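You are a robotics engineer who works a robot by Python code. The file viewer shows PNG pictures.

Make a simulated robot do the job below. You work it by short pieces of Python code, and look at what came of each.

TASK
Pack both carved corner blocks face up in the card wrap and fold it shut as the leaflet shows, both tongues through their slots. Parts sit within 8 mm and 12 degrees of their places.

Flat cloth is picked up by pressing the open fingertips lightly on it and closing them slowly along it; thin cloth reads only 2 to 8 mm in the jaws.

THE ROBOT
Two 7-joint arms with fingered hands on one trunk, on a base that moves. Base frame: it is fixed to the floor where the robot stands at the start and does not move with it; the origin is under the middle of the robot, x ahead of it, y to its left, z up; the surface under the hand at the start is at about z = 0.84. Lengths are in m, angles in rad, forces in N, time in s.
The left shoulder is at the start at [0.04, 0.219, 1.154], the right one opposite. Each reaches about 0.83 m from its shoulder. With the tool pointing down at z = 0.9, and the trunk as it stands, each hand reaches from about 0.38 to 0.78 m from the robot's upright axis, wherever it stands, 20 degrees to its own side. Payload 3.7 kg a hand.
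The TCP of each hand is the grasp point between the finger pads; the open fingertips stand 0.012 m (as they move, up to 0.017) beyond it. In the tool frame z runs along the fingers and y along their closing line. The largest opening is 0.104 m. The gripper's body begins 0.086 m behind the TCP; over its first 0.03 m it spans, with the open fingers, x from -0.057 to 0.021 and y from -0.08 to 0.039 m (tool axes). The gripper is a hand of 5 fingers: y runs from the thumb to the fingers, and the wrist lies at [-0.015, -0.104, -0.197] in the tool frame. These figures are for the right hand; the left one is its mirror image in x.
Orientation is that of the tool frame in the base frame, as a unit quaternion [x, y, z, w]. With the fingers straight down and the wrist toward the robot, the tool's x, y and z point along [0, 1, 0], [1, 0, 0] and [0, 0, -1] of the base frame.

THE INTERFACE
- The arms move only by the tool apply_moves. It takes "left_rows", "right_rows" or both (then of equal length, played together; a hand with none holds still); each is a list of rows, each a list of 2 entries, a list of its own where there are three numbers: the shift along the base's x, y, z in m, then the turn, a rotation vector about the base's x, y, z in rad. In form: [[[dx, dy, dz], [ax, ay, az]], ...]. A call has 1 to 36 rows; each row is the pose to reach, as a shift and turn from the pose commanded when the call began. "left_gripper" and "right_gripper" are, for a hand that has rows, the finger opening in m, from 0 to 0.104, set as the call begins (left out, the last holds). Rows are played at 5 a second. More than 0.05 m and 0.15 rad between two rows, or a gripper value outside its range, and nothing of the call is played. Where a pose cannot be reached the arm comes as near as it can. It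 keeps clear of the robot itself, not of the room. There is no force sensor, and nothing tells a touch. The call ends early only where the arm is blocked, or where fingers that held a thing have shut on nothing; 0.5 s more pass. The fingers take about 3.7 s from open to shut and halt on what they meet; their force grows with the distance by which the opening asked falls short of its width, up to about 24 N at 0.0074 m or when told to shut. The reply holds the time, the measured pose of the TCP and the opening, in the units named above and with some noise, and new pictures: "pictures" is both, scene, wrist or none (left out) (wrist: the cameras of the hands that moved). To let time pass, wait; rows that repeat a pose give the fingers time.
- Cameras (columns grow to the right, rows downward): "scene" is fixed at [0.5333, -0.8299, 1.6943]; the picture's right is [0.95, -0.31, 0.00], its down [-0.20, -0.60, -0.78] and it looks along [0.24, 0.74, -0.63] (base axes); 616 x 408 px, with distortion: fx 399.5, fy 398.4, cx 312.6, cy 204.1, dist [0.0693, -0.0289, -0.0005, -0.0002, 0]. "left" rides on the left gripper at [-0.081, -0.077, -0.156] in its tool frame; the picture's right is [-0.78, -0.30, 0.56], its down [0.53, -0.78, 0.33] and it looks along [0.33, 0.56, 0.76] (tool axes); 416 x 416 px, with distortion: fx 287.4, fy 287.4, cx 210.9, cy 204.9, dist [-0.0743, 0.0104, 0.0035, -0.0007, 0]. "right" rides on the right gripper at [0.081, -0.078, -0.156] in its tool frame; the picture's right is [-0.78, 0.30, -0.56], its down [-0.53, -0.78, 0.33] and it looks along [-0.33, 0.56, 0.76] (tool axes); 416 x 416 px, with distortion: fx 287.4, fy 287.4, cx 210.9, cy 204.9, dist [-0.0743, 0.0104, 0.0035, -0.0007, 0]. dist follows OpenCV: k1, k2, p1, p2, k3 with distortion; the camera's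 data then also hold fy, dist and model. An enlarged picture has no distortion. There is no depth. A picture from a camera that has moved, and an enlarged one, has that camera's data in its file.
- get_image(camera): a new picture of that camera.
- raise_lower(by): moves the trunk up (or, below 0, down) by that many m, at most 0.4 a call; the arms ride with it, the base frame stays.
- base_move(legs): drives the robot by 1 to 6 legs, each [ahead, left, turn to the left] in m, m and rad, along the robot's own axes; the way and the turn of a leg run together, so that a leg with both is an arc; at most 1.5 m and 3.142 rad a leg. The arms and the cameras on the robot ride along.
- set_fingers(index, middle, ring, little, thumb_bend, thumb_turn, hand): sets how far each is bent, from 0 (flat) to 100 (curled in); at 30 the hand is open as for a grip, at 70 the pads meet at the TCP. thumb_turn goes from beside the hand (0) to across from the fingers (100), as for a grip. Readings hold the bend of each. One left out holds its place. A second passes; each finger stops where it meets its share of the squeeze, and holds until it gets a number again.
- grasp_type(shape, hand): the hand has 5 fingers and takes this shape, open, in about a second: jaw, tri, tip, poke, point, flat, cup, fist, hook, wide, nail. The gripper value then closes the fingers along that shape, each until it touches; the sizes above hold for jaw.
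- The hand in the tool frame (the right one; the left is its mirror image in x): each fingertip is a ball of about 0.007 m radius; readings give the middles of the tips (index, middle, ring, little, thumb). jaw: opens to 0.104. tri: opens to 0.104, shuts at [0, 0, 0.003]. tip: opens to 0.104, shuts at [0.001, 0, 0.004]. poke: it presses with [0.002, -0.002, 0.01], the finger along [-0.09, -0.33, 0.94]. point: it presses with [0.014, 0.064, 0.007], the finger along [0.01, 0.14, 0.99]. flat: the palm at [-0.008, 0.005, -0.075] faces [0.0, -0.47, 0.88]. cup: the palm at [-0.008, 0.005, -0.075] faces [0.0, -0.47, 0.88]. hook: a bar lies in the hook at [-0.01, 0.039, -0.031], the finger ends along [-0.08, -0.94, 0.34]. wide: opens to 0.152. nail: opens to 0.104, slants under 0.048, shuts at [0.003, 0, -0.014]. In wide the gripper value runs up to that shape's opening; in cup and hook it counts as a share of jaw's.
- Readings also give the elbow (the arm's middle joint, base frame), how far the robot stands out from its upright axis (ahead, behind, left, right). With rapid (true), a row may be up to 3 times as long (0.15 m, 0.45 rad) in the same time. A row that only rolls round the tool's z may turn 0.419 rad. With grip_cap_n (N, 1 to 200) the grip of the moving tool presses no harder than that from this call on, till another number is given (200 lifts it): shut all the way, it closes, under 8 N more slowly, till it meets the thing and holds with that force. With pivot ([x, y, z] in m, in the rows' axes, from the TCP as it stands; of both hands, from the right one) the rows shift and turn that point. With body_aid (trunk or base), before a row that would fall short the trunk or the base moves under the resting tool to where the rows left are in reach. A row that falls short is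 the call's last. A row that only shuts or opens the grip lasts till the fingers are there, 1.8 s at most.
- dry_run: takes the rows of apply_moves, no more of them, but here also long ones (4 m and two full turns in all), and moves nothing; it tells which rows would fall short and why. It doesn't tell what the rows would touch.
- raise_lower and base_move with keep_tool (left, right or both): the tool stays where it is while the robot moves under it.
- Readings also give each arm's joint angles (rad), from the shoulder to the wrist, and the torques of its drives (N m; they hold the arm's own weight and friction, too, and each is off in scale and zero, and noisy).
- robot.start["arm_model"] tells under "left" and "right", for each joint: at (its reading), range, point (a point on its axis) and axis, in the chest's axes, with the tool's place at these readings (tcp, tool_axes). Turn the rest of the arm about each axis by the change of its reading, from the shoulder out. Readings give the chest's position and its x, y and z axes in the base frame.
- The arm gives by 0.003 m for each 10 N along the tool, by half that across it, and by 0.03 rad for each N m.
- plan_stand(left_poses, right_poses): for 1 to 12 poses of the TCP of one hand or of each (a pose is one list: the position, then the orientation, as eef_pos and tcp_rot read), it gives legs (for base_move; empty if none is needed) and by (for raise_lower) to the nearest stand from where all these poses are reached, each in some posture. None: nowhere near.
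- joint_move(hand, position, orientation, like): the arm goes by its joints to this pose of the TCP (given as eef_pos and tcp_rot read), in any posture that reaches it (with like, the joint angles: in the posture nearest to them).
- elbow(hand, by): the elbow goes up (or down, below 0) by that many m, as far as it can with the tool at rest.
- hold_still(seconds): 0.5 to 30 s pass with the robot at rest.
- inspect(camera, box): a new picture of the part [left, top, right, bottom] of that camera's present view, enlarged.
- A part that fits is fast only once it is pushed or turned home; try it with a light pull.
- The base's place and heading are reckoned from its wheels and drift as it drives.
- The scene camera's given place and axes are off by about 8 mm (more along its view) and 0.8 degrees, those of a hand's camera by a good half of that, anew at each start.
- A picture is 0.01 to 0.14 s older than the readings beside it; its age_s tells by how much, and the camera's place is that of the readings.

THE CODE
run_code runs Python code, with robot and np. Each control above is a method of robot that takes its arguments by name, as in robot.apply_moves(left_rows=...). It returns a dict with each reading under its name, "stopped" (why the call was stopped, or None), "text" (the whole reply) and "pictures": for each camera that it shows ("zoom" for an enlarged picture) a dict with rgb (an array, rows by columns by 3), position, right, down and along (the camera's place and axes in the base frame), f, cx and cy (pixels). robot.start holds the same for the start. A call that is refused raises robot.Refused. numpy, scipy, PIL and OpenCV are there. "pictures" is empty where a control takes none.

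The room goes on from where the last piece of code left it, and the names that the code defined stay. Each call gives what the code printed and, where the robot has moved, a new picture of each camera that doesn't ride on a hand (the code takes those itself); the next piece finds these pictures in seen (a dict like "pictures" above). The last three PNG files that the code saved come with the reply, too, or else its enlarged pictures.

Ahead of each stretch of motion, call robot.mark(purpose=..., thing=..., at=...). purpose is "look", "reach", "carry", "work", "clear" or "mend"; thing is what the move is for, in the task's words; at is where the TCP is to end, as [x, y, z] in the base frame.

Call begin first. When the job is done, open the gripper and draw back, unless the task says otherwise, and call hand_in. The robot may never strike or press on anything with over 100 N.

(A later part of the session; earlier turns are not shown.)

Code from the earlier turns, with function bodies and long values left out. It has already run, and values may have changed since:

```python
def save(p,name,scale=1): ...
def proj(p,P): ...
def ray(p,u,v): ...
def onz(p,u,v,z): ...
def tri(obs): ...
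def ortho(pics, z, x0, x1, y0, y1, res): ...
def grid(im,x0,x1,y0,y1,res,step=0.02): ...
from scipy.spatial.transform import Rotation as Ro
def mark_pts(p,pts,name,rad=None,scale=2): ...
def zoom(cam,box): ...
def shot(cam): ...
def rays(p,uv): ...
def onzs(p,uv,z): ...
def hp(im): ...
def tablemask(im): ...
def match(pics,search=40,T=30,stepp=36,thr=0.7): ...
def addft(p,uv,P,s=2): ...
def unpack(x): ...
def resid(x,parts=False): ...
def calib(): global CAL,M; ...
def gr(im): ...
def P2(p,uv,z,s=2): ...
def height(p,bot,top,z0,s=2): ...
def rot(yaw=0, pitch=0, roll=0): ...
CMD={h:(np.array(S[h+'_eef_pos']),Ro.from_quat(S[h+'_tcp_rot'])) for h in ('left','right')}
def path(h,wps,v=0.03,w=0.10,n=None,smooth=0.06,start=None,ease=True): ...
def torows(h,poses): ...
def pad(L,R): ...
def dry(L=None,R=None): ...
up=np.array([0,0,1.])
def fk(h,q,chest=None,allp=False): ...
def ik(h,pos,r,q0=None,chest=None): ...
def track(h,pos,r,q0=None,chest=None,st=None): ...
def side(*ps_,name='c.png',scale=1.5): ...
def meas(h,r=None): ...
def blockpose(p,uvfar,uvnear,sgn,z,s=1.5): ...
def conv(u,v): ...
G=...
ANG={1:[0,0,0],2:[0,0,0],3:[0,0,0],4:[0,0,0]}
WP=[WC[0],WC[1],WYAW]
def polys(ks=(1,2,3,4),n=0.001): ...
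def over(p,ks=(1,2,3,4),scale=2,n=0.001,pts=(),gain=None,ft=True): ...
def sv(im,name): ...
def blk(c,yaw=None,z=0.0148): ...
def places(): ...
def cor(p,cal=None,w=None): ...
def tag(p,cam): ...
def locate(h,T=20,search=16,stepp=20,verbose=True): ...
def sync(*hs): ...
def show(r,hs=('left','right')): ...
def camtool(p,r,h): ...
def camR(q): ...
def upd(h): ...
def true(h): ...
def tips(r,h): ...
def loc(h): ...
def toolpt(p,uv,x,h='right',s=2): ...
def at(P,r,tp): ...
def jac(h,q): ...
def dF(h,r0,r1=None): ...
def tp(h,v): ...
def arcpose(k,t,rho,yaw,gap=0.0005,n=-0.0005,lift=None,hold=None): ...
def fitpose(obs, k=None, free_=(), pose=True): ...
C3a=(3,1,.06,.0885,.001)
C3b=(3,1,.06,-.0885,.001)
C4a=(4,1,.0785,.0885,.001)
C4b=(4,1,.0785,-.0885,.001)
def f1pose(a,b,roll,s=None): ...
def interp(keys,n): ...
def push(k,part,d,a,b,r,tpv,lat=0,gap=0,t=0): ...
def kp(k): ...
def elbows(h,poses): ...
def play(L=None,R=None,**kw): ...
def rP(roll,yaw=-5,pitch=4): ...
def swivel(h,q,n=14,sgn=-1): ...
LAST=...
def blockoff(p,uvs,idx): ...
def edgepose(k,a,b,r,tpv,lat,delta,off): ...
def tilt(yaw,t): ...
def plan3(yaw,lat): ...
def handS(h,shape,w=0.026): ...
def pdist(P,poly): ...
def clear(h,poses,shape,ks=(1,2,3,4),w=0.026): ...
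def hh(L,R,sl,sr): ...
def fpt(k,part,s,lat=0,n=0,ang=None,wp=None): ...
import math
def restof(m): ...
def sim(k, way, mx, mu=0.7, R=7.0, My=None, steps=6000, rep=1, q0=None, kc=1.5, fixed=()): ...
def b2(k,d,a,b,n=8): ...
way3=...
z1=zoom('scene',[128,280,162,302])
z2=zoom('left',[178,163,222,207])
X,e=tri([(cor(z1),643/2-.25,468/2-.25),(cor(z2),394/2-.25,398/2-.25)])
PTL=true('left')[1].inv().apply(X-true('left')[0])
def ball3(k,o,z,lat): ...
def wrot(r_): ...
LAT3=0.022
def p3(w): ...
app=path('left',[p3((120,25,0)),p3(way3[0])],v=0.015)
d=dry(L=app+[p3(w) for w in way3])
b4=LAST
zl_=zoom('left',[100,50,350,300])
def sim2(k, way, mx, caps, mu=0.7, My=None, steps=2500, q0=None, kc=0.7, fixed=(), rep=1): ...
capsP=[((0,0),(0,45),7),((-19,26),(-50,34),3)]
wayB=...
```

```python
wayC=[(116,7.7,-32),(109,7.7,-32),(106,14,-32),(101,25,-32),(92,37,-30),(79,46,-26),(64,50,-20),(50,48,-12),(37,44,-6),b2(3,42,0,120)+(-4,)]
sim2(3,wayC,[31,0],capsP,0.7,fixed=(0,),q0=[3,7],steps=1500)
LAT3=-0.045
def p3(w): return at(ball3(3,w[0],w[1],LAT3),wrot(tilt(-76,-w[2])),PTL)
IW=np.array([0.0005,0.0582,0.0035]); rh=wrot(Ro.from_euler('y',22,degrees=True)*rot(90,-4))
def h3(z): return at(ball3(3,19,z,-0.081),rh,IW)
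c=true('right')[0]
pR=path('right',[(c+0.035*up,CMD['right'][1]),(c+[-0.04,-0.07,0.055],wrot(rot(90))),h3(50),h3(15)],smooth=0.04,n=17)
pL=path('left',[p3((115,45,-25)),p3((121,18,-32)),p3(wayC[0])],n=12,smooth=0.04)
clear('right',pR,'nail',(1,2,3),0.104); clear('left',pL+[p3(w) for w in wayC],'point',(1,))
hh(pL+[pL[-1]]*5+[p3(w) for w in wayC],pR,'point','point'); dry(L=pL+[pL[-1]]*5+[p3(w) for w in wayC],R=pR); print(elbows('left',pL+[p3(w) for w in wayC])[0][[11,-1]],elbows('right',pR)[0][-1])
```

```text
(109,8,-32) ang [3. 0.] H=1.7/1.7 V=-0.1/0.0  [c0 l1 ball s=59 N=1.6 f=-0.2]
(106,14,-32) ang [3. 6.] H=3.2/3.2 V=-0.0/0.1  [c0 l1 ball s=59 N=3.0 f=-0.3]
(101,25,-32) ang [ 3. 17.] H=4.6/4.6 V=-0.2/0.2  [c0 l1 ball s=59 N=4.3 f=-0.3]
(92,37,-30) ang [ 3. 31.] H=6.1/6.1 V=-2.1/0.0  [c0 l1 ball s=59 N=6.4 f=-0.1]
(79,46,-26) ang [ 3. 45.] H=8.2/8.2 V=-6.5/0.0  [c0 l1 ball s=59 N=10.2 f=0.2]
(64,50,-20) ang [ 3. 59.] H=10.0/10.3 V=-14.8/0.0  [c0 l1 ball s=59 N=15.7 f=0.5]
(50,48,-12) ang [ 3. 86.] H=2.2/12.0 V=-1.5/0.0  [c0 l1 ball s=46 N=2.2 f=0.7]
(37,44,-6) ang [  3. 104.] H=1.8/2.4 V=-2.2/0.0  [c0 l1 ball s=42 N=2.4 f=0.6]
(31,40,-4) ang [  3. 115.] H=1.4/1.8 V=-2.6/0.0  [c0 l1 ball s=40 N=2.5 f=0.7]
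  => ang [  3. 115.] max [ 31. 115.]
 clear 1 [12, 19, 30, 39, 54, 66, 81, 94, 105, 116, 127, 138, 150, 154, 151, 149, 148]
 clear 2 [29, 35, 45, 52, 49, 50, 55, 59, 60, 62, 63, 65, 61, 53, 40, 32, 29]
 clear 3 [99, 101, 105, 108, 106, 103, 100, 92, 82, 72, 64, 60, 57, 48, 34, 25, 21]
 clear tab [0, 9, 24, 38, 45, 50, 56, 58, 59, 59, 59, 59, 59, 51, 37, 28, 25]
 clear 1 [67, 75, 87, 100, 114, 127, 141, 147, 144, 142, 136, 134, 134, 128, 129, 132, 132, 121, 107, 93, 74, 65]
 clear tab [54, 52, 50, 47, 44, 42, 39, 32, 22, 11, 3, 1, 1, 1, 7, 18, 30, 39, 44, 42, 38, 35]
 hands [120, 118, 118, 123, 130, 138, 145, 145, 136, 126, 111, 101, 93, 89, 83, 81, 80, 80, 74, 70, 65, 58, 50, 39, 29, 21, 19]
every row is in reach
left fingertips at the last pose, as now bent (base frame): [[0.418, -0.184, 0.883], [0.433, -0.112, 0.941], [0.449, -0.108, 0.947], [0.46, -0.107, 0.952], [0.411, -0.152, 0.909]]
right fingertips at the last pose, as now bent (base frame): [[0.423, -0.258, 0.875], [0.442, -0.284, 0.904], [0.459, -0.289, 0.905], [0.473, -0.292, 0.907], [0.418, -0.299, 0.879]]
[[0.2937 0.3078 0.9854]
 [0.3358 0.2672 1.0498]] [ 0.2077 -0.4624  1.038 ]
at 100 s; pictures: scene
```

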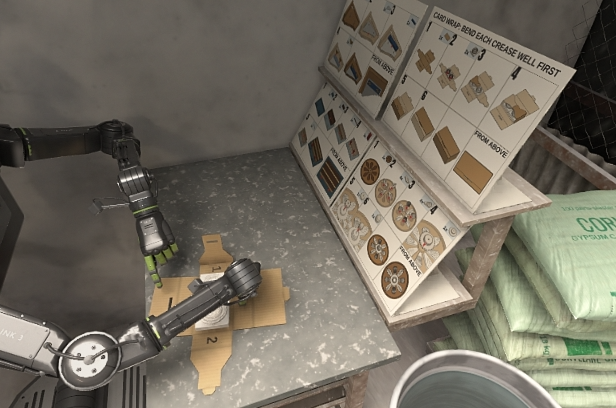

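```python
wayC1=[(116,7.7,-22),(109.8,7.7,-22),(108,12,-32),(104,15,-39),(98,16,-39)]
wayC2=[(98,16,-39),(93,26,-36),(85,36,-32),(75,44,-27),(63,48,-20),(50,47,-12),(37,44,-6),b2(3,42,0,122)+(-4,)]
for mu in (0.55,0.9):
    sim2(3,wayC1,[31,0],capsP,mu,steps=1500); sim2(3,[(98,14,-39)]+wayC2,[31,26],capsP,mu,fixed=(0,),q0=[4,22],steps=1500)
```

```text
(110,8,-22) ang [7. 0.] H=0.0/0.0 V=0.0/0.0 
(108,12,-32) ang [9. 1.] H=0.2/0.2 V=0.0/0.2  [c0 l1 end s=2 N=0.2 f=0.4]
(104,15,-39) ang [12.  2.] H=0.5/1.1 V=0.1/0.2  [c0 l1 end s=4 N=0.5 f=0.6]
(98,16,-39) ang [14.  3.] H=0.7/0.9 V=0.1/0.2  [c0 l1 end s=11 N=0.6 f=0.6]
  => ang [14.  3.] max [31. 20.]
(98,16,-39) ang [ 4. 21.] H=0.5/8.9 V=1.1/21.9  [c0 l1 end s=9 N=1.1 f=-0.5]
(93,26,-36) ang [ 4. 31.] H=0.8/0.8 V=1.4/1.7  [c0 l1 end s=9 N=1.5 f=-0.5]
(85,36,-32) ang [ 4. 44.] H=1.0/1.1 V=1.4/1.7  [c0 l1 end s=9 N=1.6 f=-0.4]
(75,44,-27) ang [ 4. 57.] H=1.2/1.4 V=1.3/1.8  [c0 l1 end s=9 N=1.7 f=-0.4]
(63,48,-20) ang [ 4. 69.] H=2.4/2.9 V=-0.5/1.3  [c0 l1 ball s=49 N=2.1 f=0.6]
(50,47,-12) ang [ 4. 85.] H=2.3/2.9 V=-1.2/0.0  [c0 l1 ball s=45 N=2.2 f=0.6]
(37,44,-6) ang [  4. 103.] H=2.0/2.5 V=-1.8/0.0  [c0 l1 ball s=41 N=2.4 f=0.5]
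(30,40,-4) ang [  4. 116.] H=1.6/2.0 V=-2.3/0.0  [c0 l1 ball s=39 N=2.5 f=0.5]
  => ang [  4. 116.] max [ 31. 116.]
(110,8,-22) ang [7. 0.] H=0.0/0.0 V=0.0/0.0 
(108,12,-32) ang [9. 1.] H=0.2/0.2 V=0.0/0.3  [c0 l1 end s=2 N=0.2 f=0.3]
(104,15,-39) ang [11.  2.] H=1.6/1.9 V=-0.1/0.2  [c0 l1 end s=2 N=1.2 f=0.9]
(98,16,-39) ang [14.  3.] H=1.4/2.1 V=-0.1/0.0  [c0 l1 end s=10 N=1.1 f=0.9]
  => ang [14.  3.] max [31. 20.]
(98,16,-39) ang [ 4. 21.] H=0.2/4.4 V=1.3/27.6  [c0 l1 end s=10 N=1.0 f=-0.9]
(93,26,-36) ang [ 4. 32.] H=0.4/0.4 V=1.7/2.0  [c0 l1 end s=10 N=1.3 f=-0.8]
(85,36,-32) ang [ 4. 44.] H=0.6/0.7 V=1.8/2.1  [c0 l1 end s=9 N=1.5 f=-0.8]
(75,44,-27) ang [ 4. 57.] H=0.9/1.1 V=1.9/2.4  [c0 l1 end s=9 N=1.6 f=-0.8]
(63,48,-20) ang [ 4. 69.] H=2.3/2.6 V=-0.3/1.9  [c0 l1 ball s=49 N=2.1 f=0.5]
(50,47,-12) ang [ 4. 85.] H=2.3/3.1 V=-2.0/0.0  [c0 l1 ball s=45 N=2.2 f=0.9]
(37,44,-6) ang [  4. 104.] H=1.7/2.4 V=-2.6/0.0  [c0 l1 ball s=42 N=2.4 f=0.8]
(30,40,-4) ang [  4. 117.] H=1.1/1.7 V=-3.1/0.0  [c0 l1 ball s=40 N=2.5 f=0.8]
  => ang [  4. 117.] max [ 31. 117.]
at 100 s; pictures: none, as the robot has not moved
```

```python
sync('left')
pL=path('left',[p3((116,42,-18)),p3((121,18,-22)),p3(wayC1[0])],n=10,smooth=0.04)+[p3(w) for w in [(112,7.7,-22),(109,7.7,-24),(108,11,-31),(105,14,-37),(101,15.5,-39),(97,16,-39)]]
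robot.mark(purpose='mend',thing='flap 3',at=pL[-1][0].tolist())
r=play(L=pL); upd('left'); ANG[3]=[14,3,0]
sv(over(zoom('scene',[115,250,235,340]),gain=0.7,pts=[tp('left',PTL)]),'a.png'); side(over(zoom('left',[100,50,350,300]),gain=0.7,pts=[tp('left',PTL)]),over(zoom('right',[0,0,260,260])),name='b.png',scale=1)
```

```text
left t 103.5 [ 0.3591 -0.1074  0.8549] err mm [-2.2  0.7 -0. ] deg [-0.1  0.1 -0.5] w 0.0003 q [0.993, 0.346, -1.614, 2.145, 0.161, -1.026, 0.239] tq [11.0, 1.49, 5.54, 5.01, -1.4, 0.25, 0.18]
 elbows [0.2936, 0.3085, 0.9864] [0.2922, -0.3537, 1.0247]
at 103 s; pictures: scene, a.png, b.png
```

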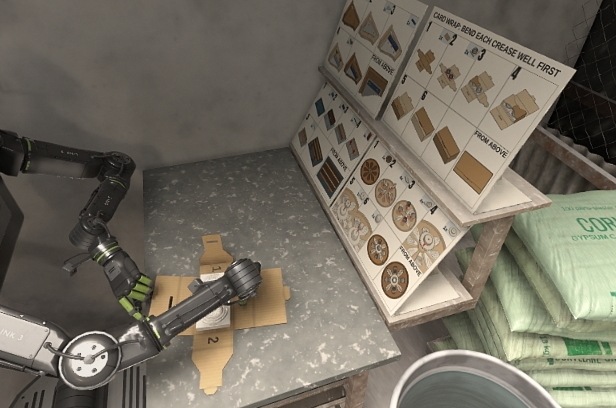

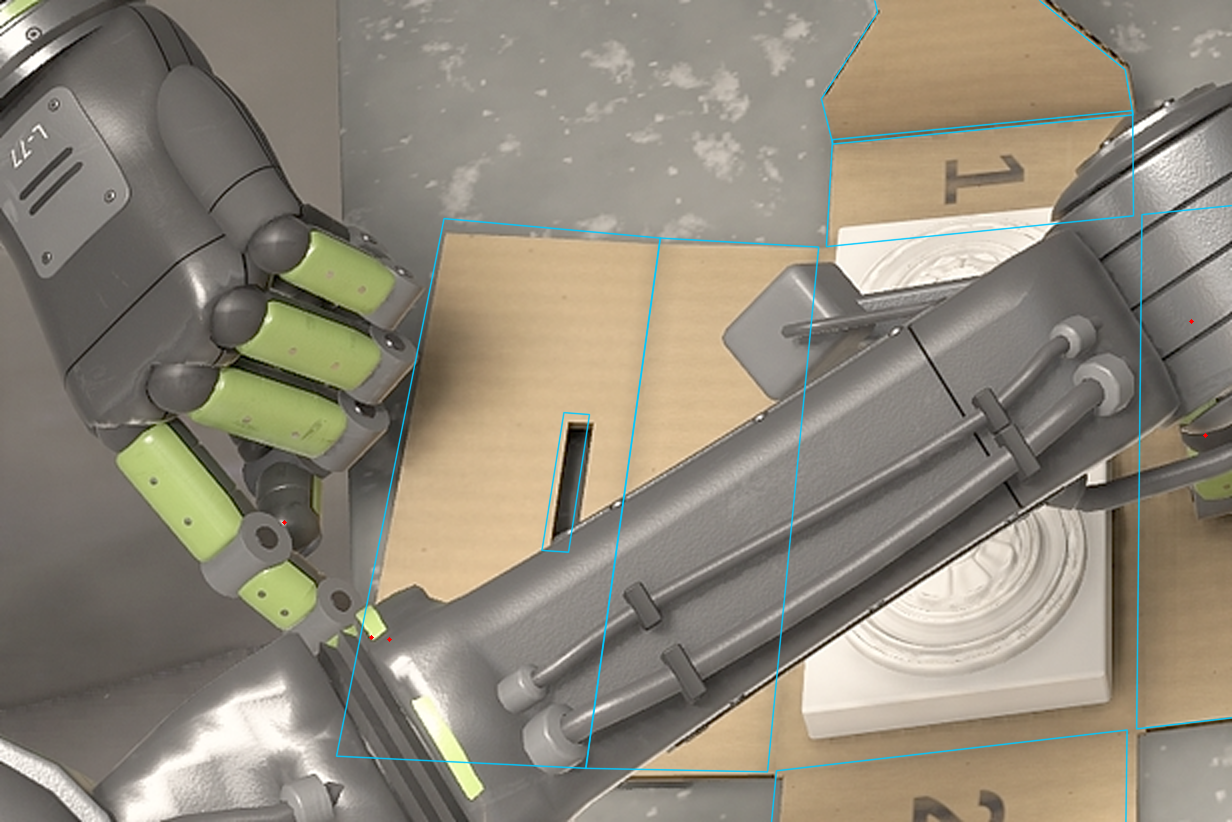

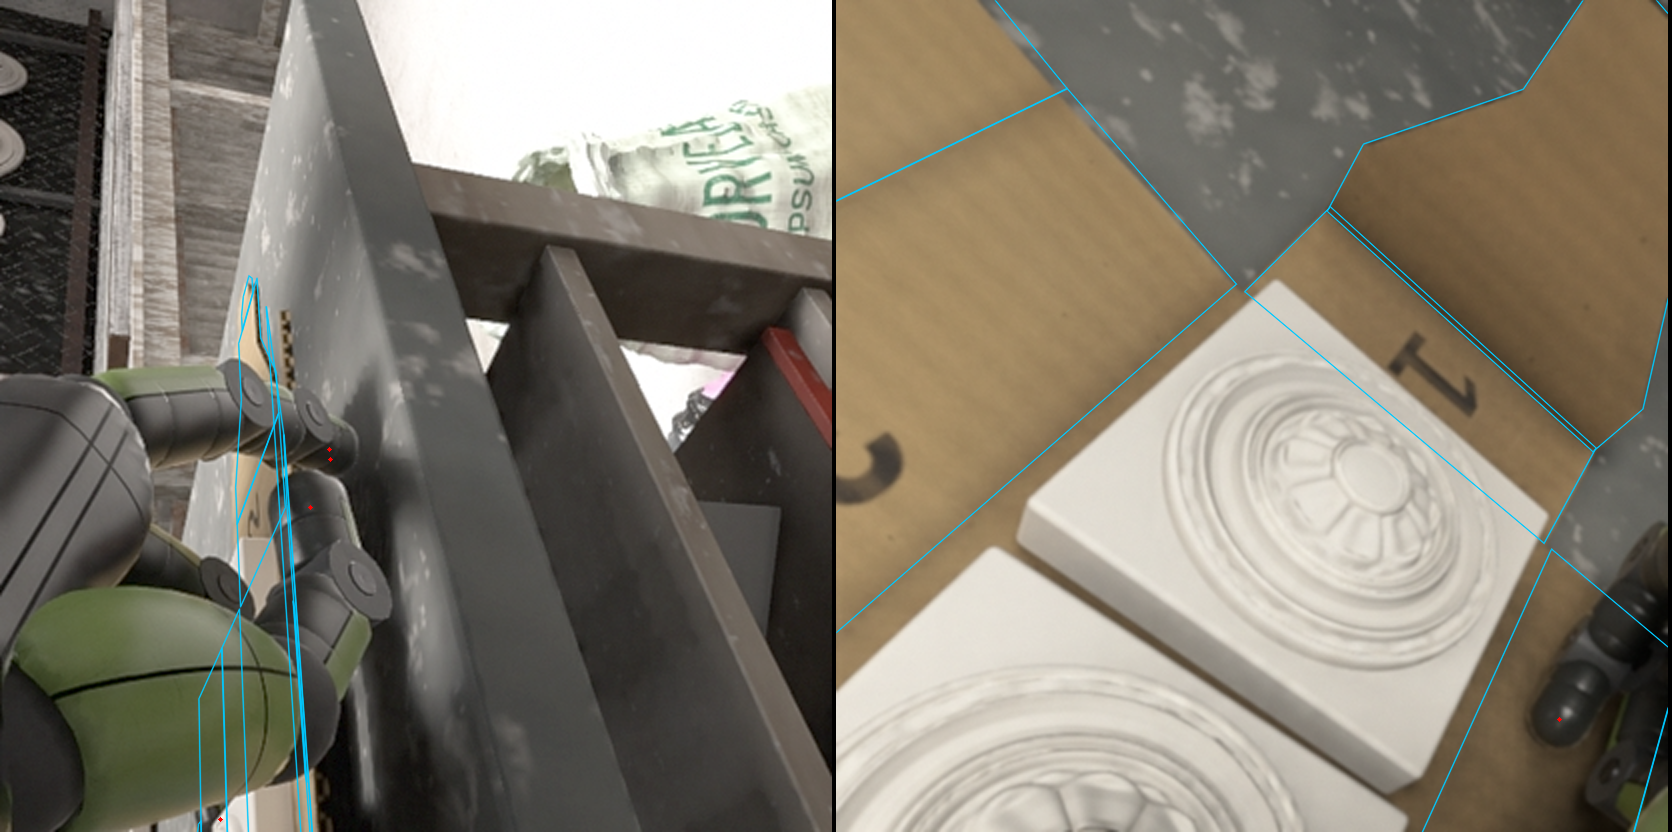

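```python
c=true('right')[0]
pR=[(c+0.003*up,CMD['right'][1])]+path('right',[(c+0.038*up,CMD['right'][1]),(c+[-0.04,-0.07,0.058],wrot(rot(90))),h3(52),h3(22)],smooth=0.04,n=16,start=(c+0.003*up,CMD['right'][1]))
robot.mark(purpose='reach',thing='wall of flap 3, to hold it down',at=h3(8)[0].tolist())
r=play(R=pR[:3],quiet=True); r=play(R=pR[3:],rg=0.104); print(r['right_fingertips']); loc('right'); loc('left')
zc=zoom('scene',[115,240,295,360]); zr_=zoom('right',[100,40,340,280])
sv(over(zc,gain=0.7,pts=[tp('left',PTL)]),'a.png'); side(over(zoom('left',[130,80,290,240]),gain=0.7,pts=[tp('left',PTL)]),over(zr_,pts=[tp('left',PTL)]),name='b.png',scale=1)
```

```text
elbows [0.2948, 0.3082, 0.9873] [0.2969, -0.3575, 1.0303]
right t 107.9 [ 0.4178 -0.2769  0.8695] err mm [0.5 1.6 1.1] deg [-0.3 -0.3  0.1] w 0.0997 q [0.918, 0.935, -0.888, 1.436, 1.861, -1.618, -0.881] tq [8.05, 4.23, 3.89, 2.21, 0.8, 0.12, -0.12]
 elbows [0.2946, 0.3093, 0.986] [0.2065, -0.4645, 1.04]
[[0.0006, 0.0575, 0.0025], [-0.0091, -0.0042, -0.0468], [-0.0255, -0.0074, -0.0547], [-0.0374, -0.0082, -0.0615], [-0.0001, -0.0582, 0.0025]]
right locate n 88 mm [ 4.  -1.1 -0.9] deg [-0.07 -0.07 -0.01] med res 0.08
right t 107.9 [ 0.4181 -0.2779  0.87  ] err mm [0.8 0.5 1.6] deg [-0.2 -0.2 -0.1] w 0.0997 q [0.918, 0.935, -0.888, 1.436, 1.861, -1.618, -0.881] tq [8.05, 4.23, 3.89, 2.21, 0.8, 0.12, -0.12]
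 tips [[0.4254, -0.2212, 0.864], [0.4084, -0.3354, 0.8716]]
left locate n 63 mm [ 0.8  0.2 -0.7] deg [-0.09 -0.05 -0.07] med res 0.22
left t 107.9 [ 0.3607 -0.1085  0.8539] err mm [-0.6 -0.4 -1. ] deg [-0.1  0.4 -0.2] w 0.0959 q [0.993, 0.347, -1.611, 2.149, 0.162, -1.031, 0.241] tq [10.37, 0.39, 4.83, 5.68, -0.94, 0.41, 0.17]
 tips [[0.3503, -0.1713, 0.8552], [0.3302, -0.1371, 0.8691]]
at 108 s; pictures: scene, a.png, b.png
```

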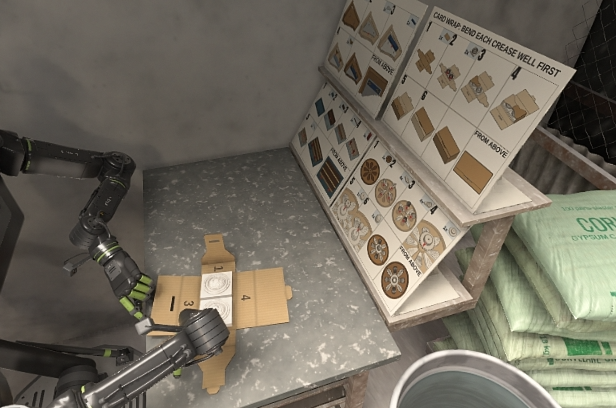

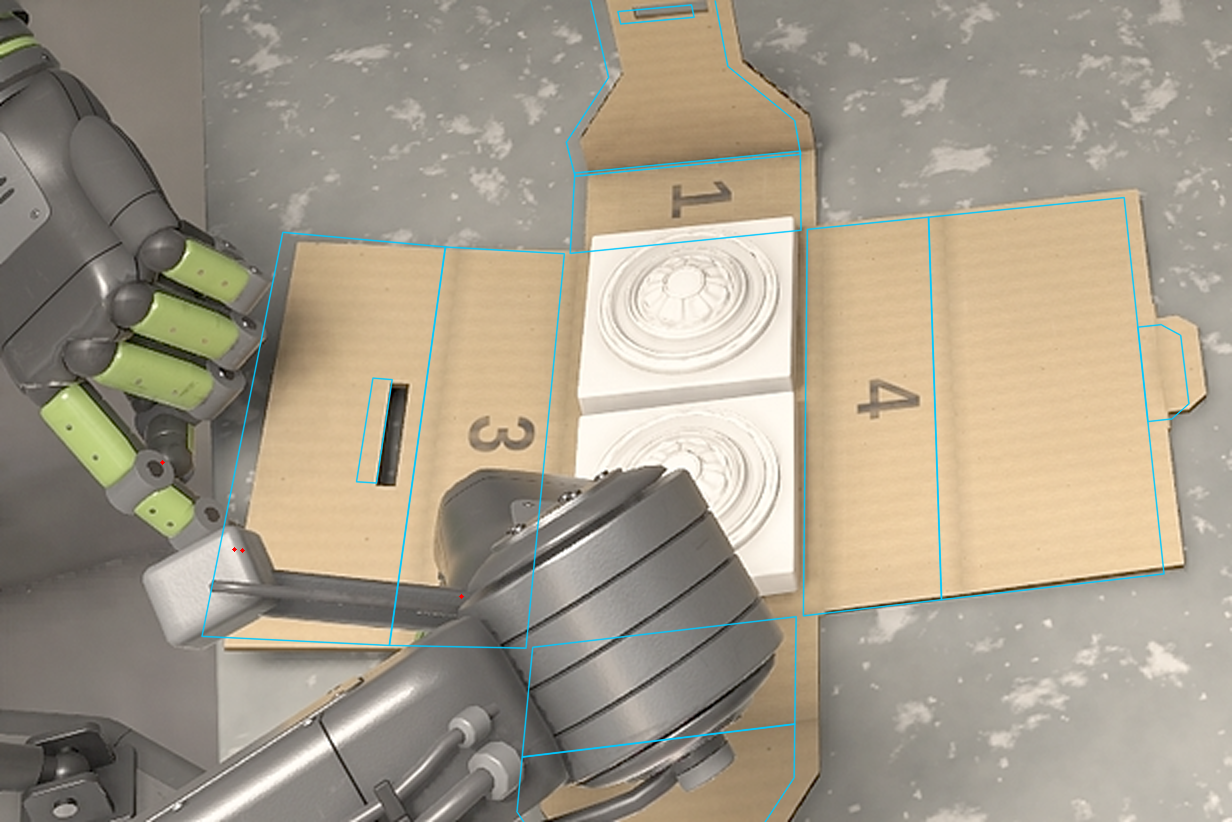

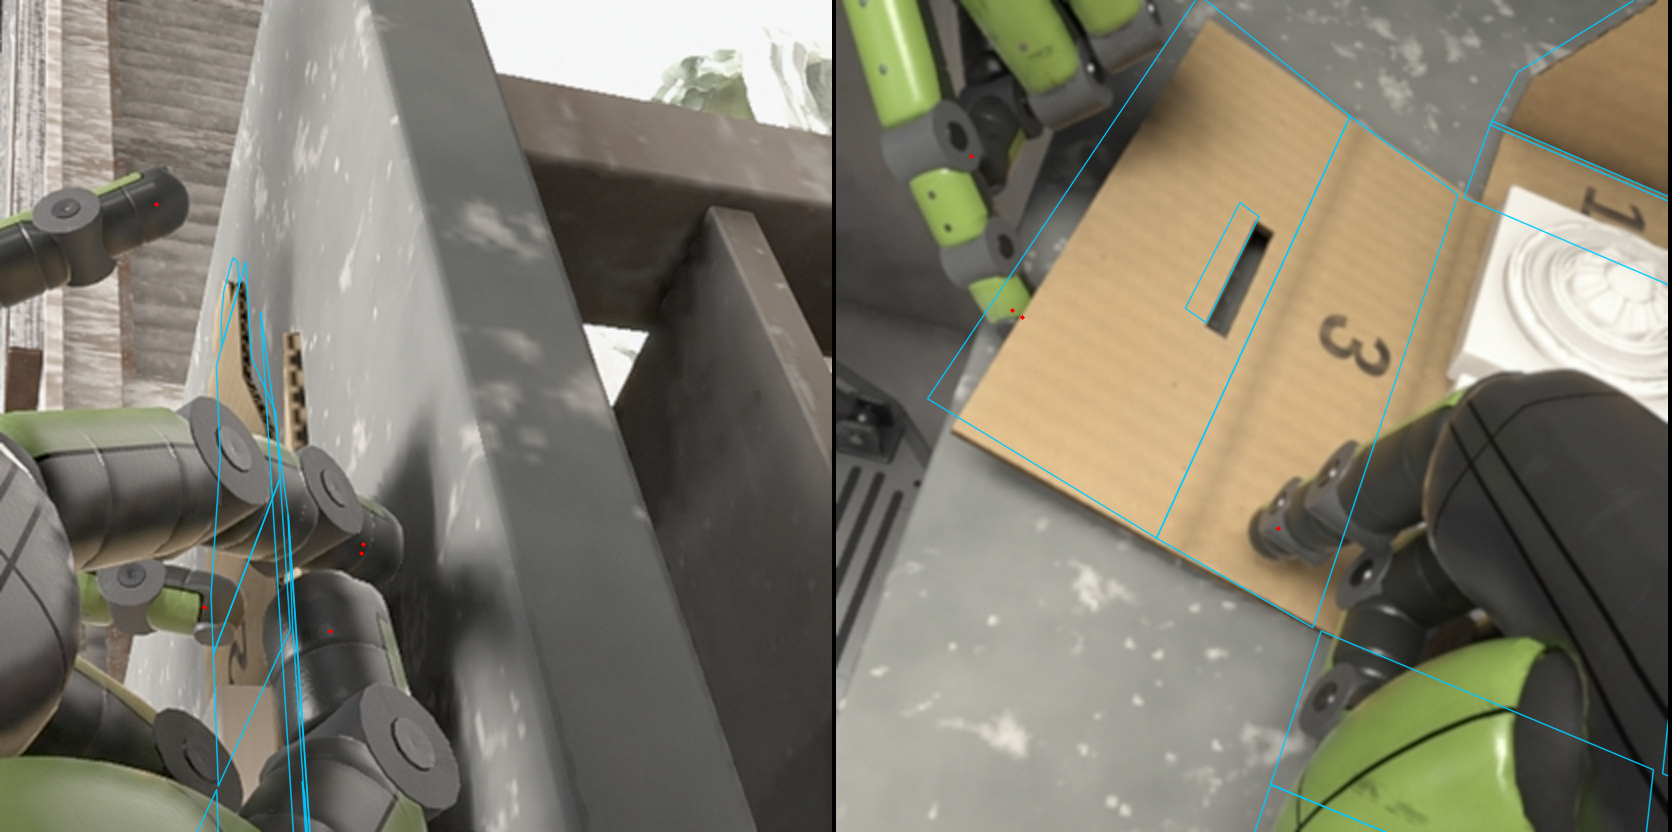

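```python
fitpose([(zc,(1139,190),C4a),(zc,(1184,564),C4b),(zc,(826,611),(4,0,0,-.0885,.001)),(zc,(816,224),(1,0,0,.045,.001)),(zc,(586,251),(1,0,0,-.045,.001))])
fitpose([(zr_,(1211-836,18),C3a),(zr_,(953-836,428),C3b),(zc,(299,242),C3a),(zoom('left',[130,80,290,240]),(285,333),C3b)],3,(0,1),pose=False)
def oz(k,P):
    o=fpt(k,0,0,0,0,[0,0,0]); return np.round([(P-o)@(fpt(k,0,1,0,0,[0,0,0])-o)*1e3,(P-o)[2]*1e3,(P-o)@(fpt(k,0,0,1,0,[0,0,0])-o)*1e3],1)
print(oz(3,tp('left',PTL)),oz(3,fpt(3,1,.06,LAT3)))
wayC2=[(105,15,-39),(103,17,-39),(98.5,26,-39),(89,35,-36),(77,42,-30),(63,48,-20),(50,48,-12),(37,45,-6),b2(3,44,0,122)+(-4,)]
for mu in (0.7,1.3): sim2(3,[(109,12,-39)]+wayC2,[31,20],capsP,mu,fixed=(0,),q0=[4,12],steps=1500)
```

```text
WP [ 0.5112 -0.1533 -9.6129] ang None res [-0.3  0.3  0.3  0.1 -0.1 -0.7  0.1  0.6 -0.1 -0.3]
WP [ 0.5112 -0.1533 -9.6129] ang [9.8 4.7 0. ] res [-0.7  0.2  0.3 -0.4 -0.2 -0.3  0.   1. ]
[105.2  15.1 -45. ] [102.4  22.8 -45. ]
(105,15,-39) ang [ 4. 12.] H=2.2/2.2 V=0.4/0.7  [c0 l1 ball s=59 N=2.1 f=0.4]
(103,17,-39) ang [ 4. 14.] H=3.2/3.2 V=0.2/0.4  [c0 l1 ball s=59 N=2.7 f=0.6]
(98,26,-39) ang [ 4. 23.] H=3.7/3.7 V=-0.0/0.4  [c0 l1 ball s=59 N=3.1 f=0.6]
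(89,35,-36) ang [ 4. 38.] H=2.7/6.2 V=0.0/2.0  [c0 l1 end s=4 N=2.2 f=0.7]
(77,42,-30) ang [ 4. 53.] H=2.3/3.2 V=-0.2/0.1  [c0 l1 end s=7 N=1.9 f=0.7]
(63,48,-20) ang [ 4. 69.] H=2.5/3.0 V=-0.8/0.0  [c0 l1 ball s=50 N=2.1 f=0.7]
(50,48,-12) ang [ 4. 85.] H=2.2/3.0 V=-1.5/0.0  [c0 l1 ball s=46 N=2.2 f=0.7]
(37,45,-6) ang [  4. 103.] H=1.8/2.4 V=-2.1/0.0  [c0 l1 ball s=43 N=2.4 f=0.6]
(28,42,-4) ang [  4. 116.] H=1.6/1.8 V=-2.0/0.0  [c0 l1 ball s=41 N=2.4 f=0.4]
  => ang [  4. 116.] max [ 31. 116.]
(105,15,-39) ang [ 4. 12.] H=2.2/2.2 V=0.4/0.7  [c0 l1 ball s=59 N=2.0 f=0.4]
(103,17,-39) ang [ 4. 14.] H=3.1/3.1 V=0.2/0.4  [c0 l1 ball s=59 N=2.7 f=0.6]
(98,26,-39) ang [ 4. 23.] H=3.6/3.6 V=0.0/0.5  [c0 l1 ball s=59 N=3.0 f=0.7]
(89,35,-36) ang [ 4. 36.] H=4.3/7.4 V=-1.0/0.3  [c0 l1 ball s=59 N=0.9 f=1.3] [c0 l1 end s=1 N=1.8 f=1.3]
(77,42,-30) ang [ 4. 52.] H=3.1/4.9 V=-1.3/0.0  [c0 l1 end s=6 N=2.1 f=1.3]
(63,48,-20) ang [ 4. 69.] H=2.9/3.7 V=-2.0/0.0  [c0 l1 ball s=50 N=2.2 f=1.3]
(50,48,-12) ang [ 4. 85.] H=2.2/3.4 V=-2.8/0.0  [c0 l1 ball s=46 N=2.2 f=1.3]
(37,45,-6) ang [  4. 104.] H=1.3/2.4 V=-3.5/0.0  [c0 l1 ball s=43 N=2.3 f=1.3]
(28,42,-4) ang [  4. 117.] H=0.9/1.3 V=-3.2/0.0  [c0 l1 ball s=42 N=2.4 f=0.9]
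  => ang [  4. 117.] max [ 31. 117.]
at 108 s; pictures: 437_zoom.png
```

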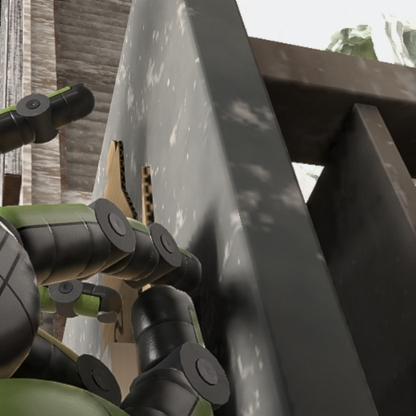

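```python
sync('left','right'); rh=wrot(Ro.from_euler('y',22,degrees=True)*rot(90,-4)); b4=LAST
def h3(z,o=19): return at(ball3(3,o,z,-0.080),rh,IW)
r=play(L=[CMD['left']]*2+[p3((104.5,15.5,-39)),p3((103,16,-39)),p3((101.5,16,-39))],R=[h3(19,20),h3(14),h3(10),h3(6.5),h3(3.5,20)]); upd('left'); upd('right'); print(dF('right',b4),oz(3,tips(LAST,'right')[0]))
robot.mark(purpose='work',thing='upper crease of flap 3',at=p3((20,17,0))[0].tolist())
wayC2=[(101.5,16,-39),(94.5,27.5,-38),(85.5,37,-34),(75,43,-28),(63,48,-20)]
r=play(L=[p3(w) for w in interp(wayC2,6)]); upd('left'); upd('right'); ANG[3]=[3,69,0]
zc=zoom('scene',[115,240,295,360]); zr_=zoom('right',[100,40,340,280])
sv(over(zc,gain=0.7,pts=[tp('left',PTL)]),'a.png'); side(over(zoom('left',[100,50,350,300]),gain=0.7,pts=[tp('left',PTL)]),over(zr_,pts=[tp('left',PTL)]),name='b.png',scale=1)
```

```text
left t 109.4 [ 0.3601 -0.11    0.8541] err mm [-3.5 -0.9 -0.8] deg [ 0.1  0.2 -0.4] w 0.0002 q [0.993, 0.339, -1.609, 2.138, 0.162, -1.038, 0.241] tq [11.53, 0.64, 6.15, 4.83, -1.5, 0.54, 0.19]
right t 109.4 [ 0.4248 -0.2792  0.8541] err mm [-0.  -0.8  4.2] deg [ 0.7 -0.6 -0.4] w 0.0993 q [0.908, 0.902, -0.89, 1.367, 1.85, -1.613, -0.941] tq [4.9, 2.39, 1.38, 2.9, -0.25, 0.44, -0.13]
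 elbows [0.2997, 0.305, 0.987] [0.2119, -0.4579, 1.0388]
[ 0.1 -1.9  9.4] [ 17.9   9.7 -80.8]
left t 111.2 [ 0.4012 -0.1146  0.8894] err mm [-0.3  0.9  1.2] deg [-0.2  0.1 -0.6] w 0.0002 q [1.225, 0.302, -1.484, 1.925, 0.864, -0.962, 0.08] tq [13.08, 1.51, 6.78, 3.05, -1.36, 0.56, 0.26]
 elbows [0.3301, 0.294, 1.0511] [0.2118, -0.4602, 1.0373]
at 112 s; pictures: scene, a.png, b.png
```

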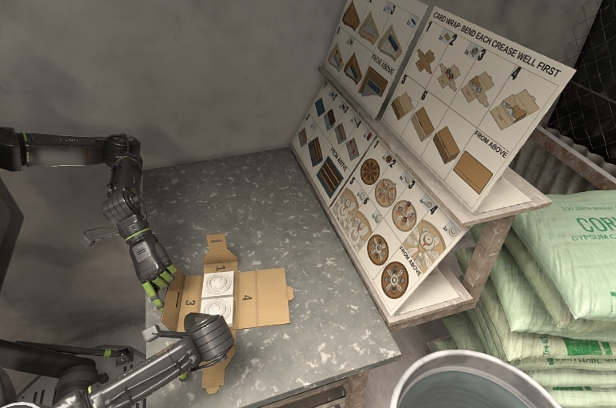

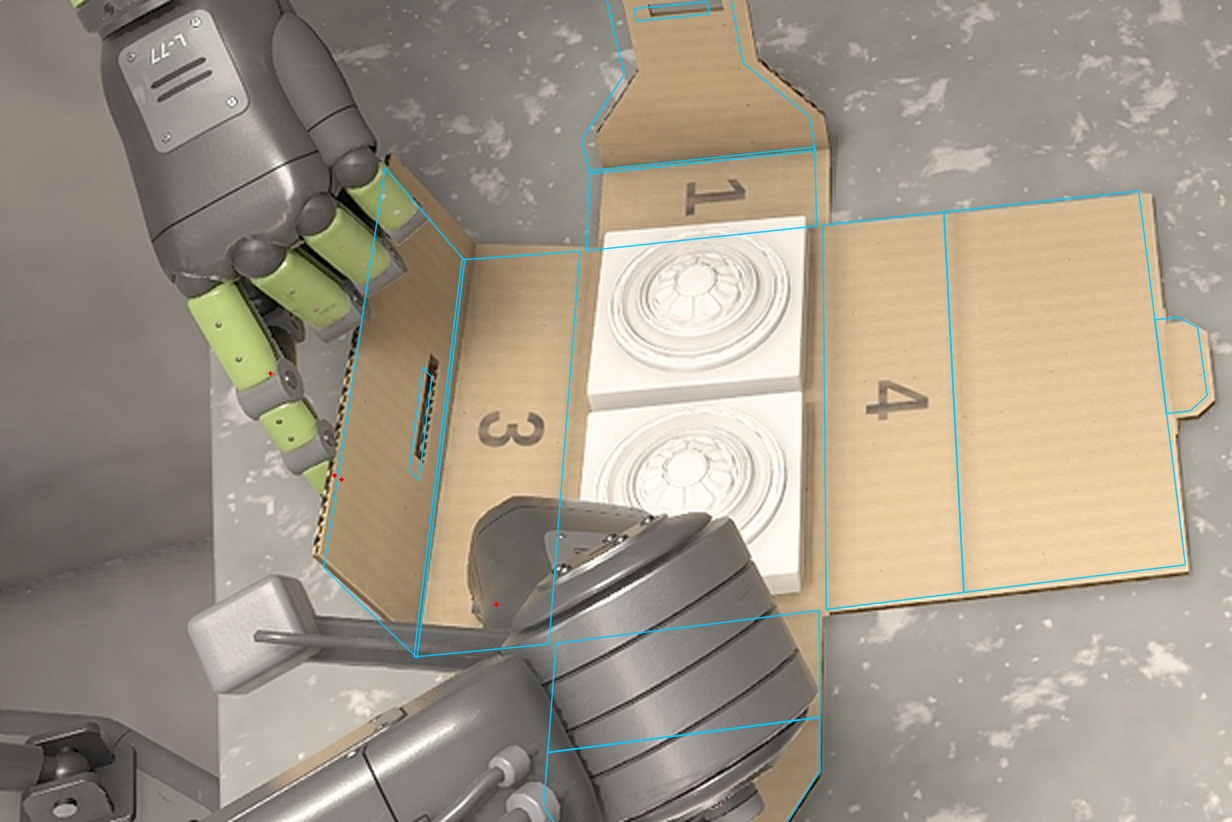

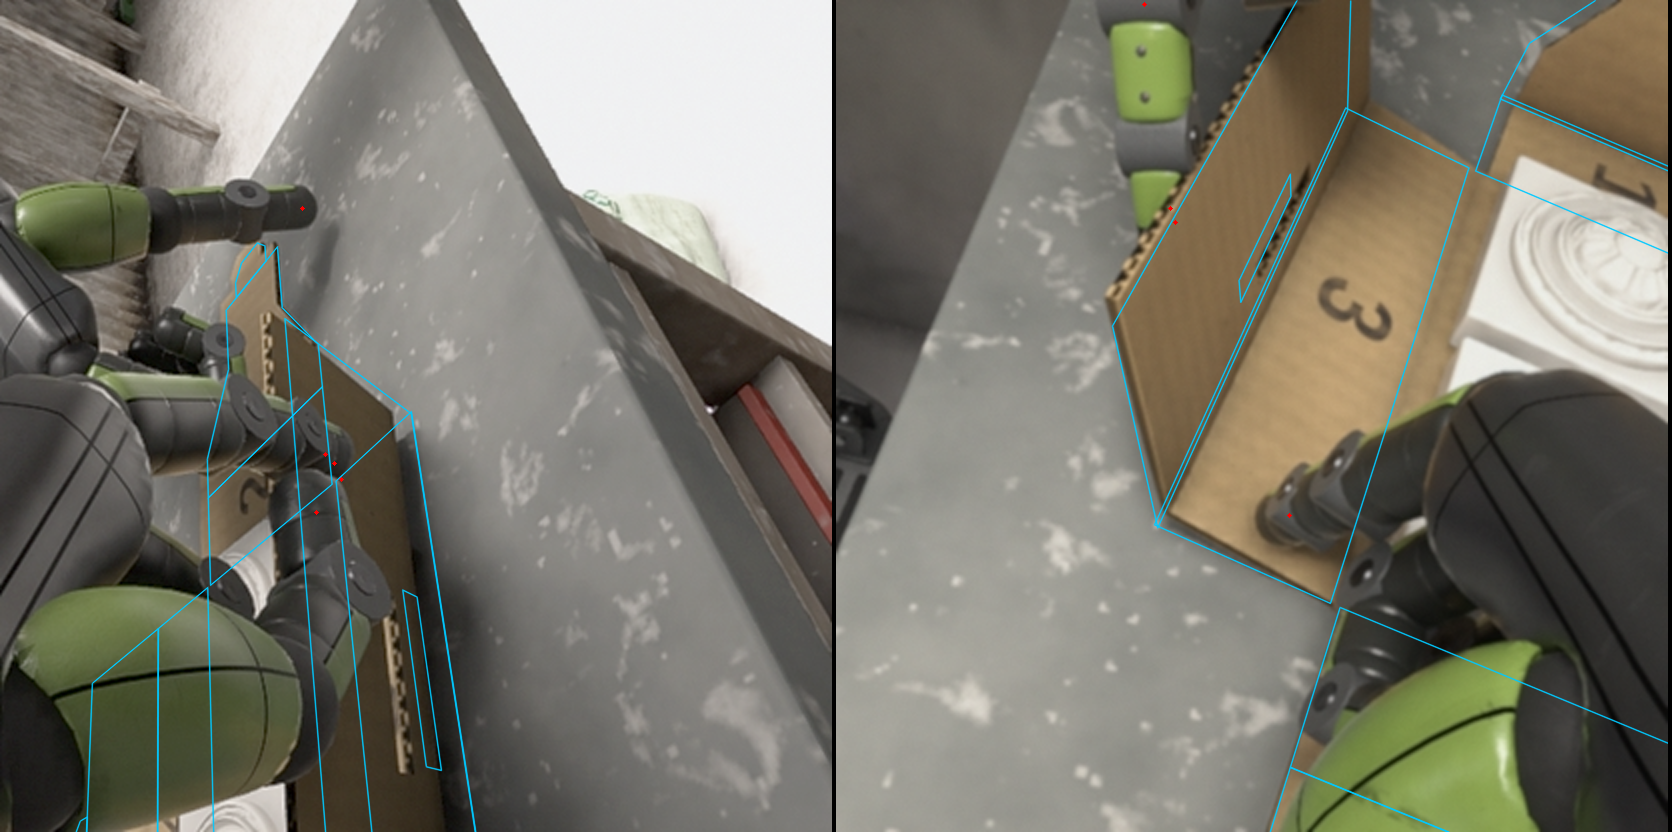

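```python
fitpose([(zc,(1151,193),C4a),(zc,(1188,570),C4b),(zc,(829,613),(4,0,0,-.0885,.001)),(zc,(829,222),(1,0,0,.045,.001)),(zc,(599,246),(1,0,0,-.045,.001))])
fitpose([(zr_,(1114-836,302),C3b),(zr_,(1169-836,511),(3,1,0,-.0885,.001)),(zc,(392,153),C3a),(zc,(474,244),(3,1,0,.0885,.001))],3,(0,1),pose=False)
print(oz(3,tp('left',PTL)),oz(3,fpt(3,1,.06,LAT3)),oz(3,tips(LAST,'right')[0]))
LAT3=oz(3,tp('left',PTL))[2]/1e3
cur=tuple(oz(3,CMD['left'][0]+CMD['left'][1].apply(PTL))[:2])+(-20,)
r=play(L=[p3(w) for w in interp([cur,(52,53,-12),(38,53,-6),(24,49,-4)],6)]); upd('left'); ANG[3]=[7,113,0]
zc=zoom('scene',[115,240,295,360]); zr_=zoom('right',[100,40,340,280])
sv(over(zc,gain=0.7,pts=[tp('left',PTL)]),'a.png'); side(over(zoom('left',[100,50,350,300]),gain=0.7,pts=[tp('left',PTL)]),over(zr_,pts=[tp('left',PTL)]),name='b.png',scale=1)
```

```text
WP [  0.5143  -0.1529 -10.8047] ang None res [-0.   0.6  0.3  0.2  0.1 -1.4 -0.2  1.  -0.1 -0.2]
WP [  0.5143  -0.1529 -10.8047] ang [ 8.7 60.8  0. ] res [ 0.5 -0.7  0.5 -0.  -0.3  0.4  1.   0.8]
[ 66.3  49.7 -49. ] [ 65.5  63.  -45. ] [ 18.2  11.5 -79.5]
left t 113.2 [ 0.443  -0.126   0.8931] err mm [-0.3 -1.8  2.8] deg [-0.1  0.3 -0.8] w 0.0002 q [1.297, 0.192, -1.424, 1.525, 1.408, -0.99, -0.278] tq [14.57, 1.66, 6.51, 2.28, -0.79, 1.21, 0.19]
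 elbows [0.3412, 0.2596, 1.0738] [0.2113, -0.4606, 1.037]
at 113 s; pictures: scene, a.png, b.png
```

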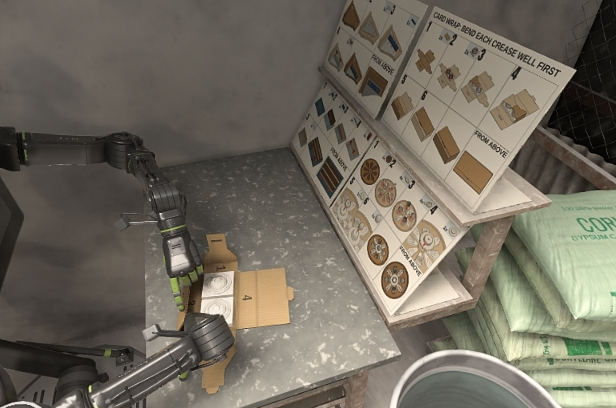

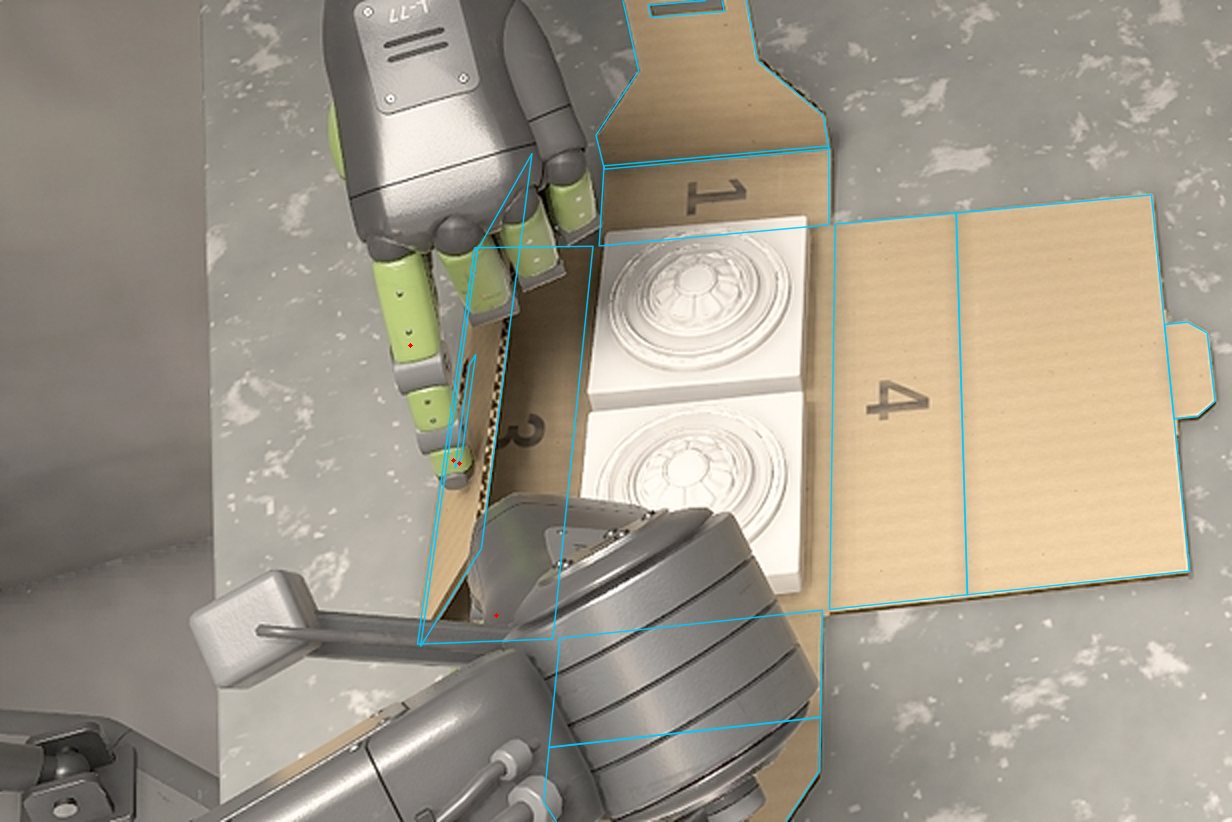

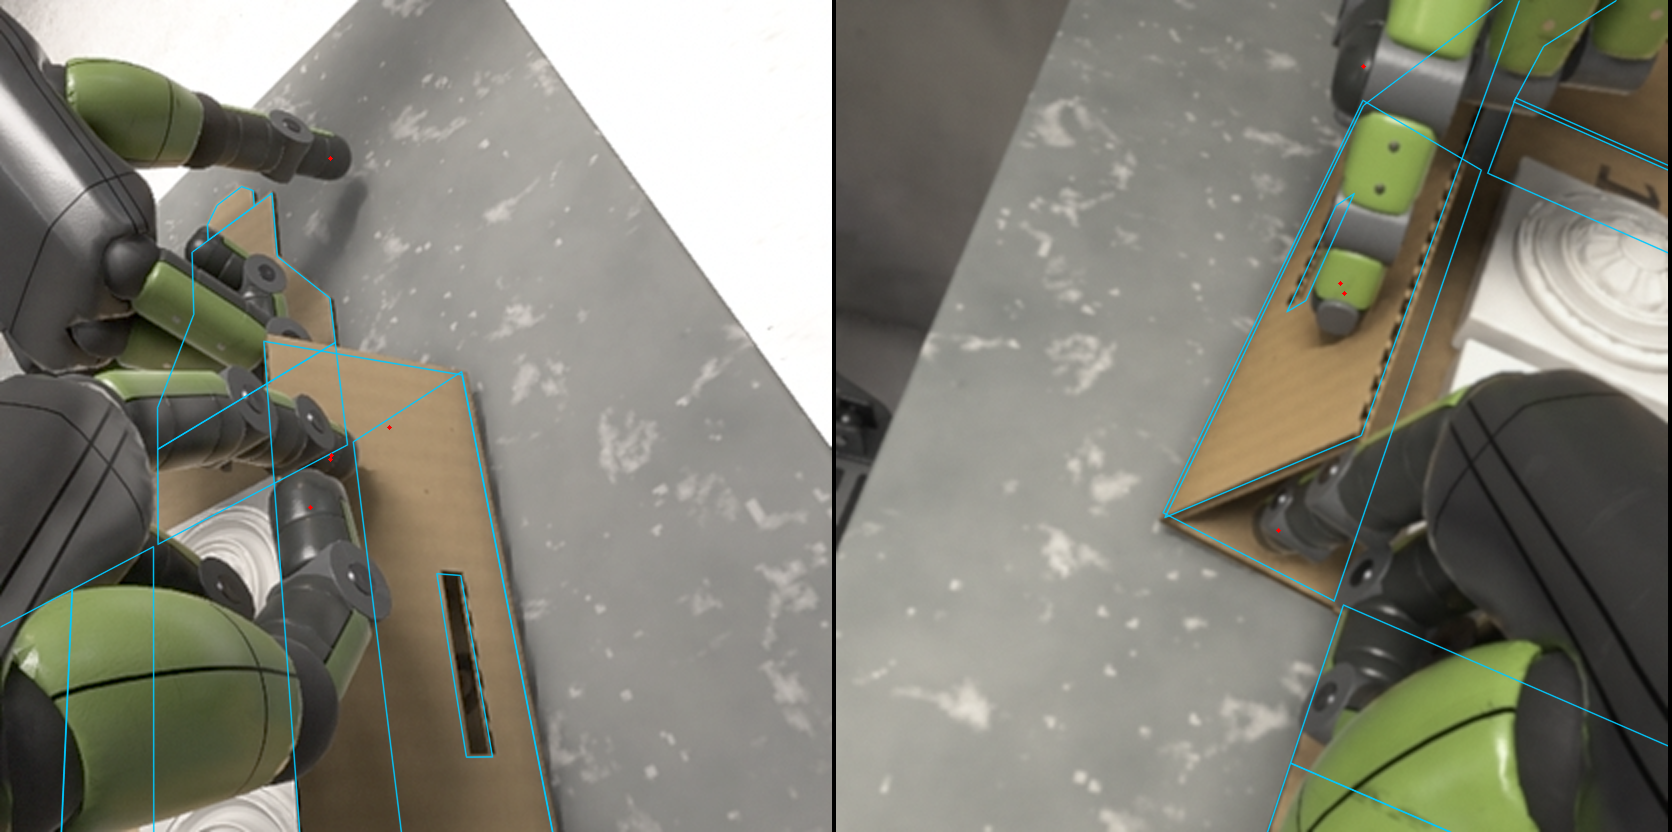

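```python
ey=wrot(Ro.identity()).apply([0,1,0]); ex=wrot(Ro.identity()).apply([1,0,0]); c=CMD['right'][0]
pR=[(c,rh),(c,rh),(c+0.005*up,rh),(c+0.011*up+0.004*ex-0.005*ey,rh),(c+0.016*up+0.008*ex-0.02*ey,rh),(c+0.024*up+0.012*ex-0.034*ey,rh),(c+0.034*up+0.022*ex-0.04*ey,rh),(c+0.042*up+0.034*ex-0.042*ey,rh)]
pL=[p3(w) for w in [(23,46,-4),(22.5,43,-4),(22.5,42,-4),(22,41,-4),(21,40,-4),(18,37,-4),(15,32,-4),(13,27,-4),(12,22.5,-4),(11.5,19.5,-4)]]
r=play(L=pL,R=pR); upd('left'); upd('right'); ANG[3]=[0,160,0]
zc=zoom('scene',[115,240,295,360]); zr_=zoom('right',[100,40,340,280]); zl_=zoom('left',[100,50,350,300])
sv(over(zc,gain=0.7,pts=[tp('left',PTL)]),'a.png'); side(over(zl_,gain=0.7,pts=[tp('left',PTL)]),over(zr_,pts=[tp('left',PTL)]),name='b.png',scale=1)
```

```text
left t 116.3 [ 0.4561 -0.1242  0.8615] err mm [0.5 2.3 0.7] deg [-0.2  0.1 -0.1] w 0.0959 q [1.25, 0.168, -1.438, 1.442, 1.391, -0.951, -0.339] tq [14.6, 0.86, 5.63, 4.33, 0.02, 0.75, 0.2]
right t 116.3 [ 0.4503 -0.3274  0.8909] err mm [-0.1 -1.3 -1. ] deg [-0.3 -0.  -0.2] w 0.0992 q [1.026, 0.888, -0.873, 1.189, 1.84, -1.77, -1.023] tq [9.11, 3.8, 3.49, 2.72, 0.81, -0.03, -0.07]
 elbows [0.3416, 0.2535, 1.0584] [0.2297, -0.4533, 1.0565]
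at 116 s; pictures: scene, a.png, b.png
```

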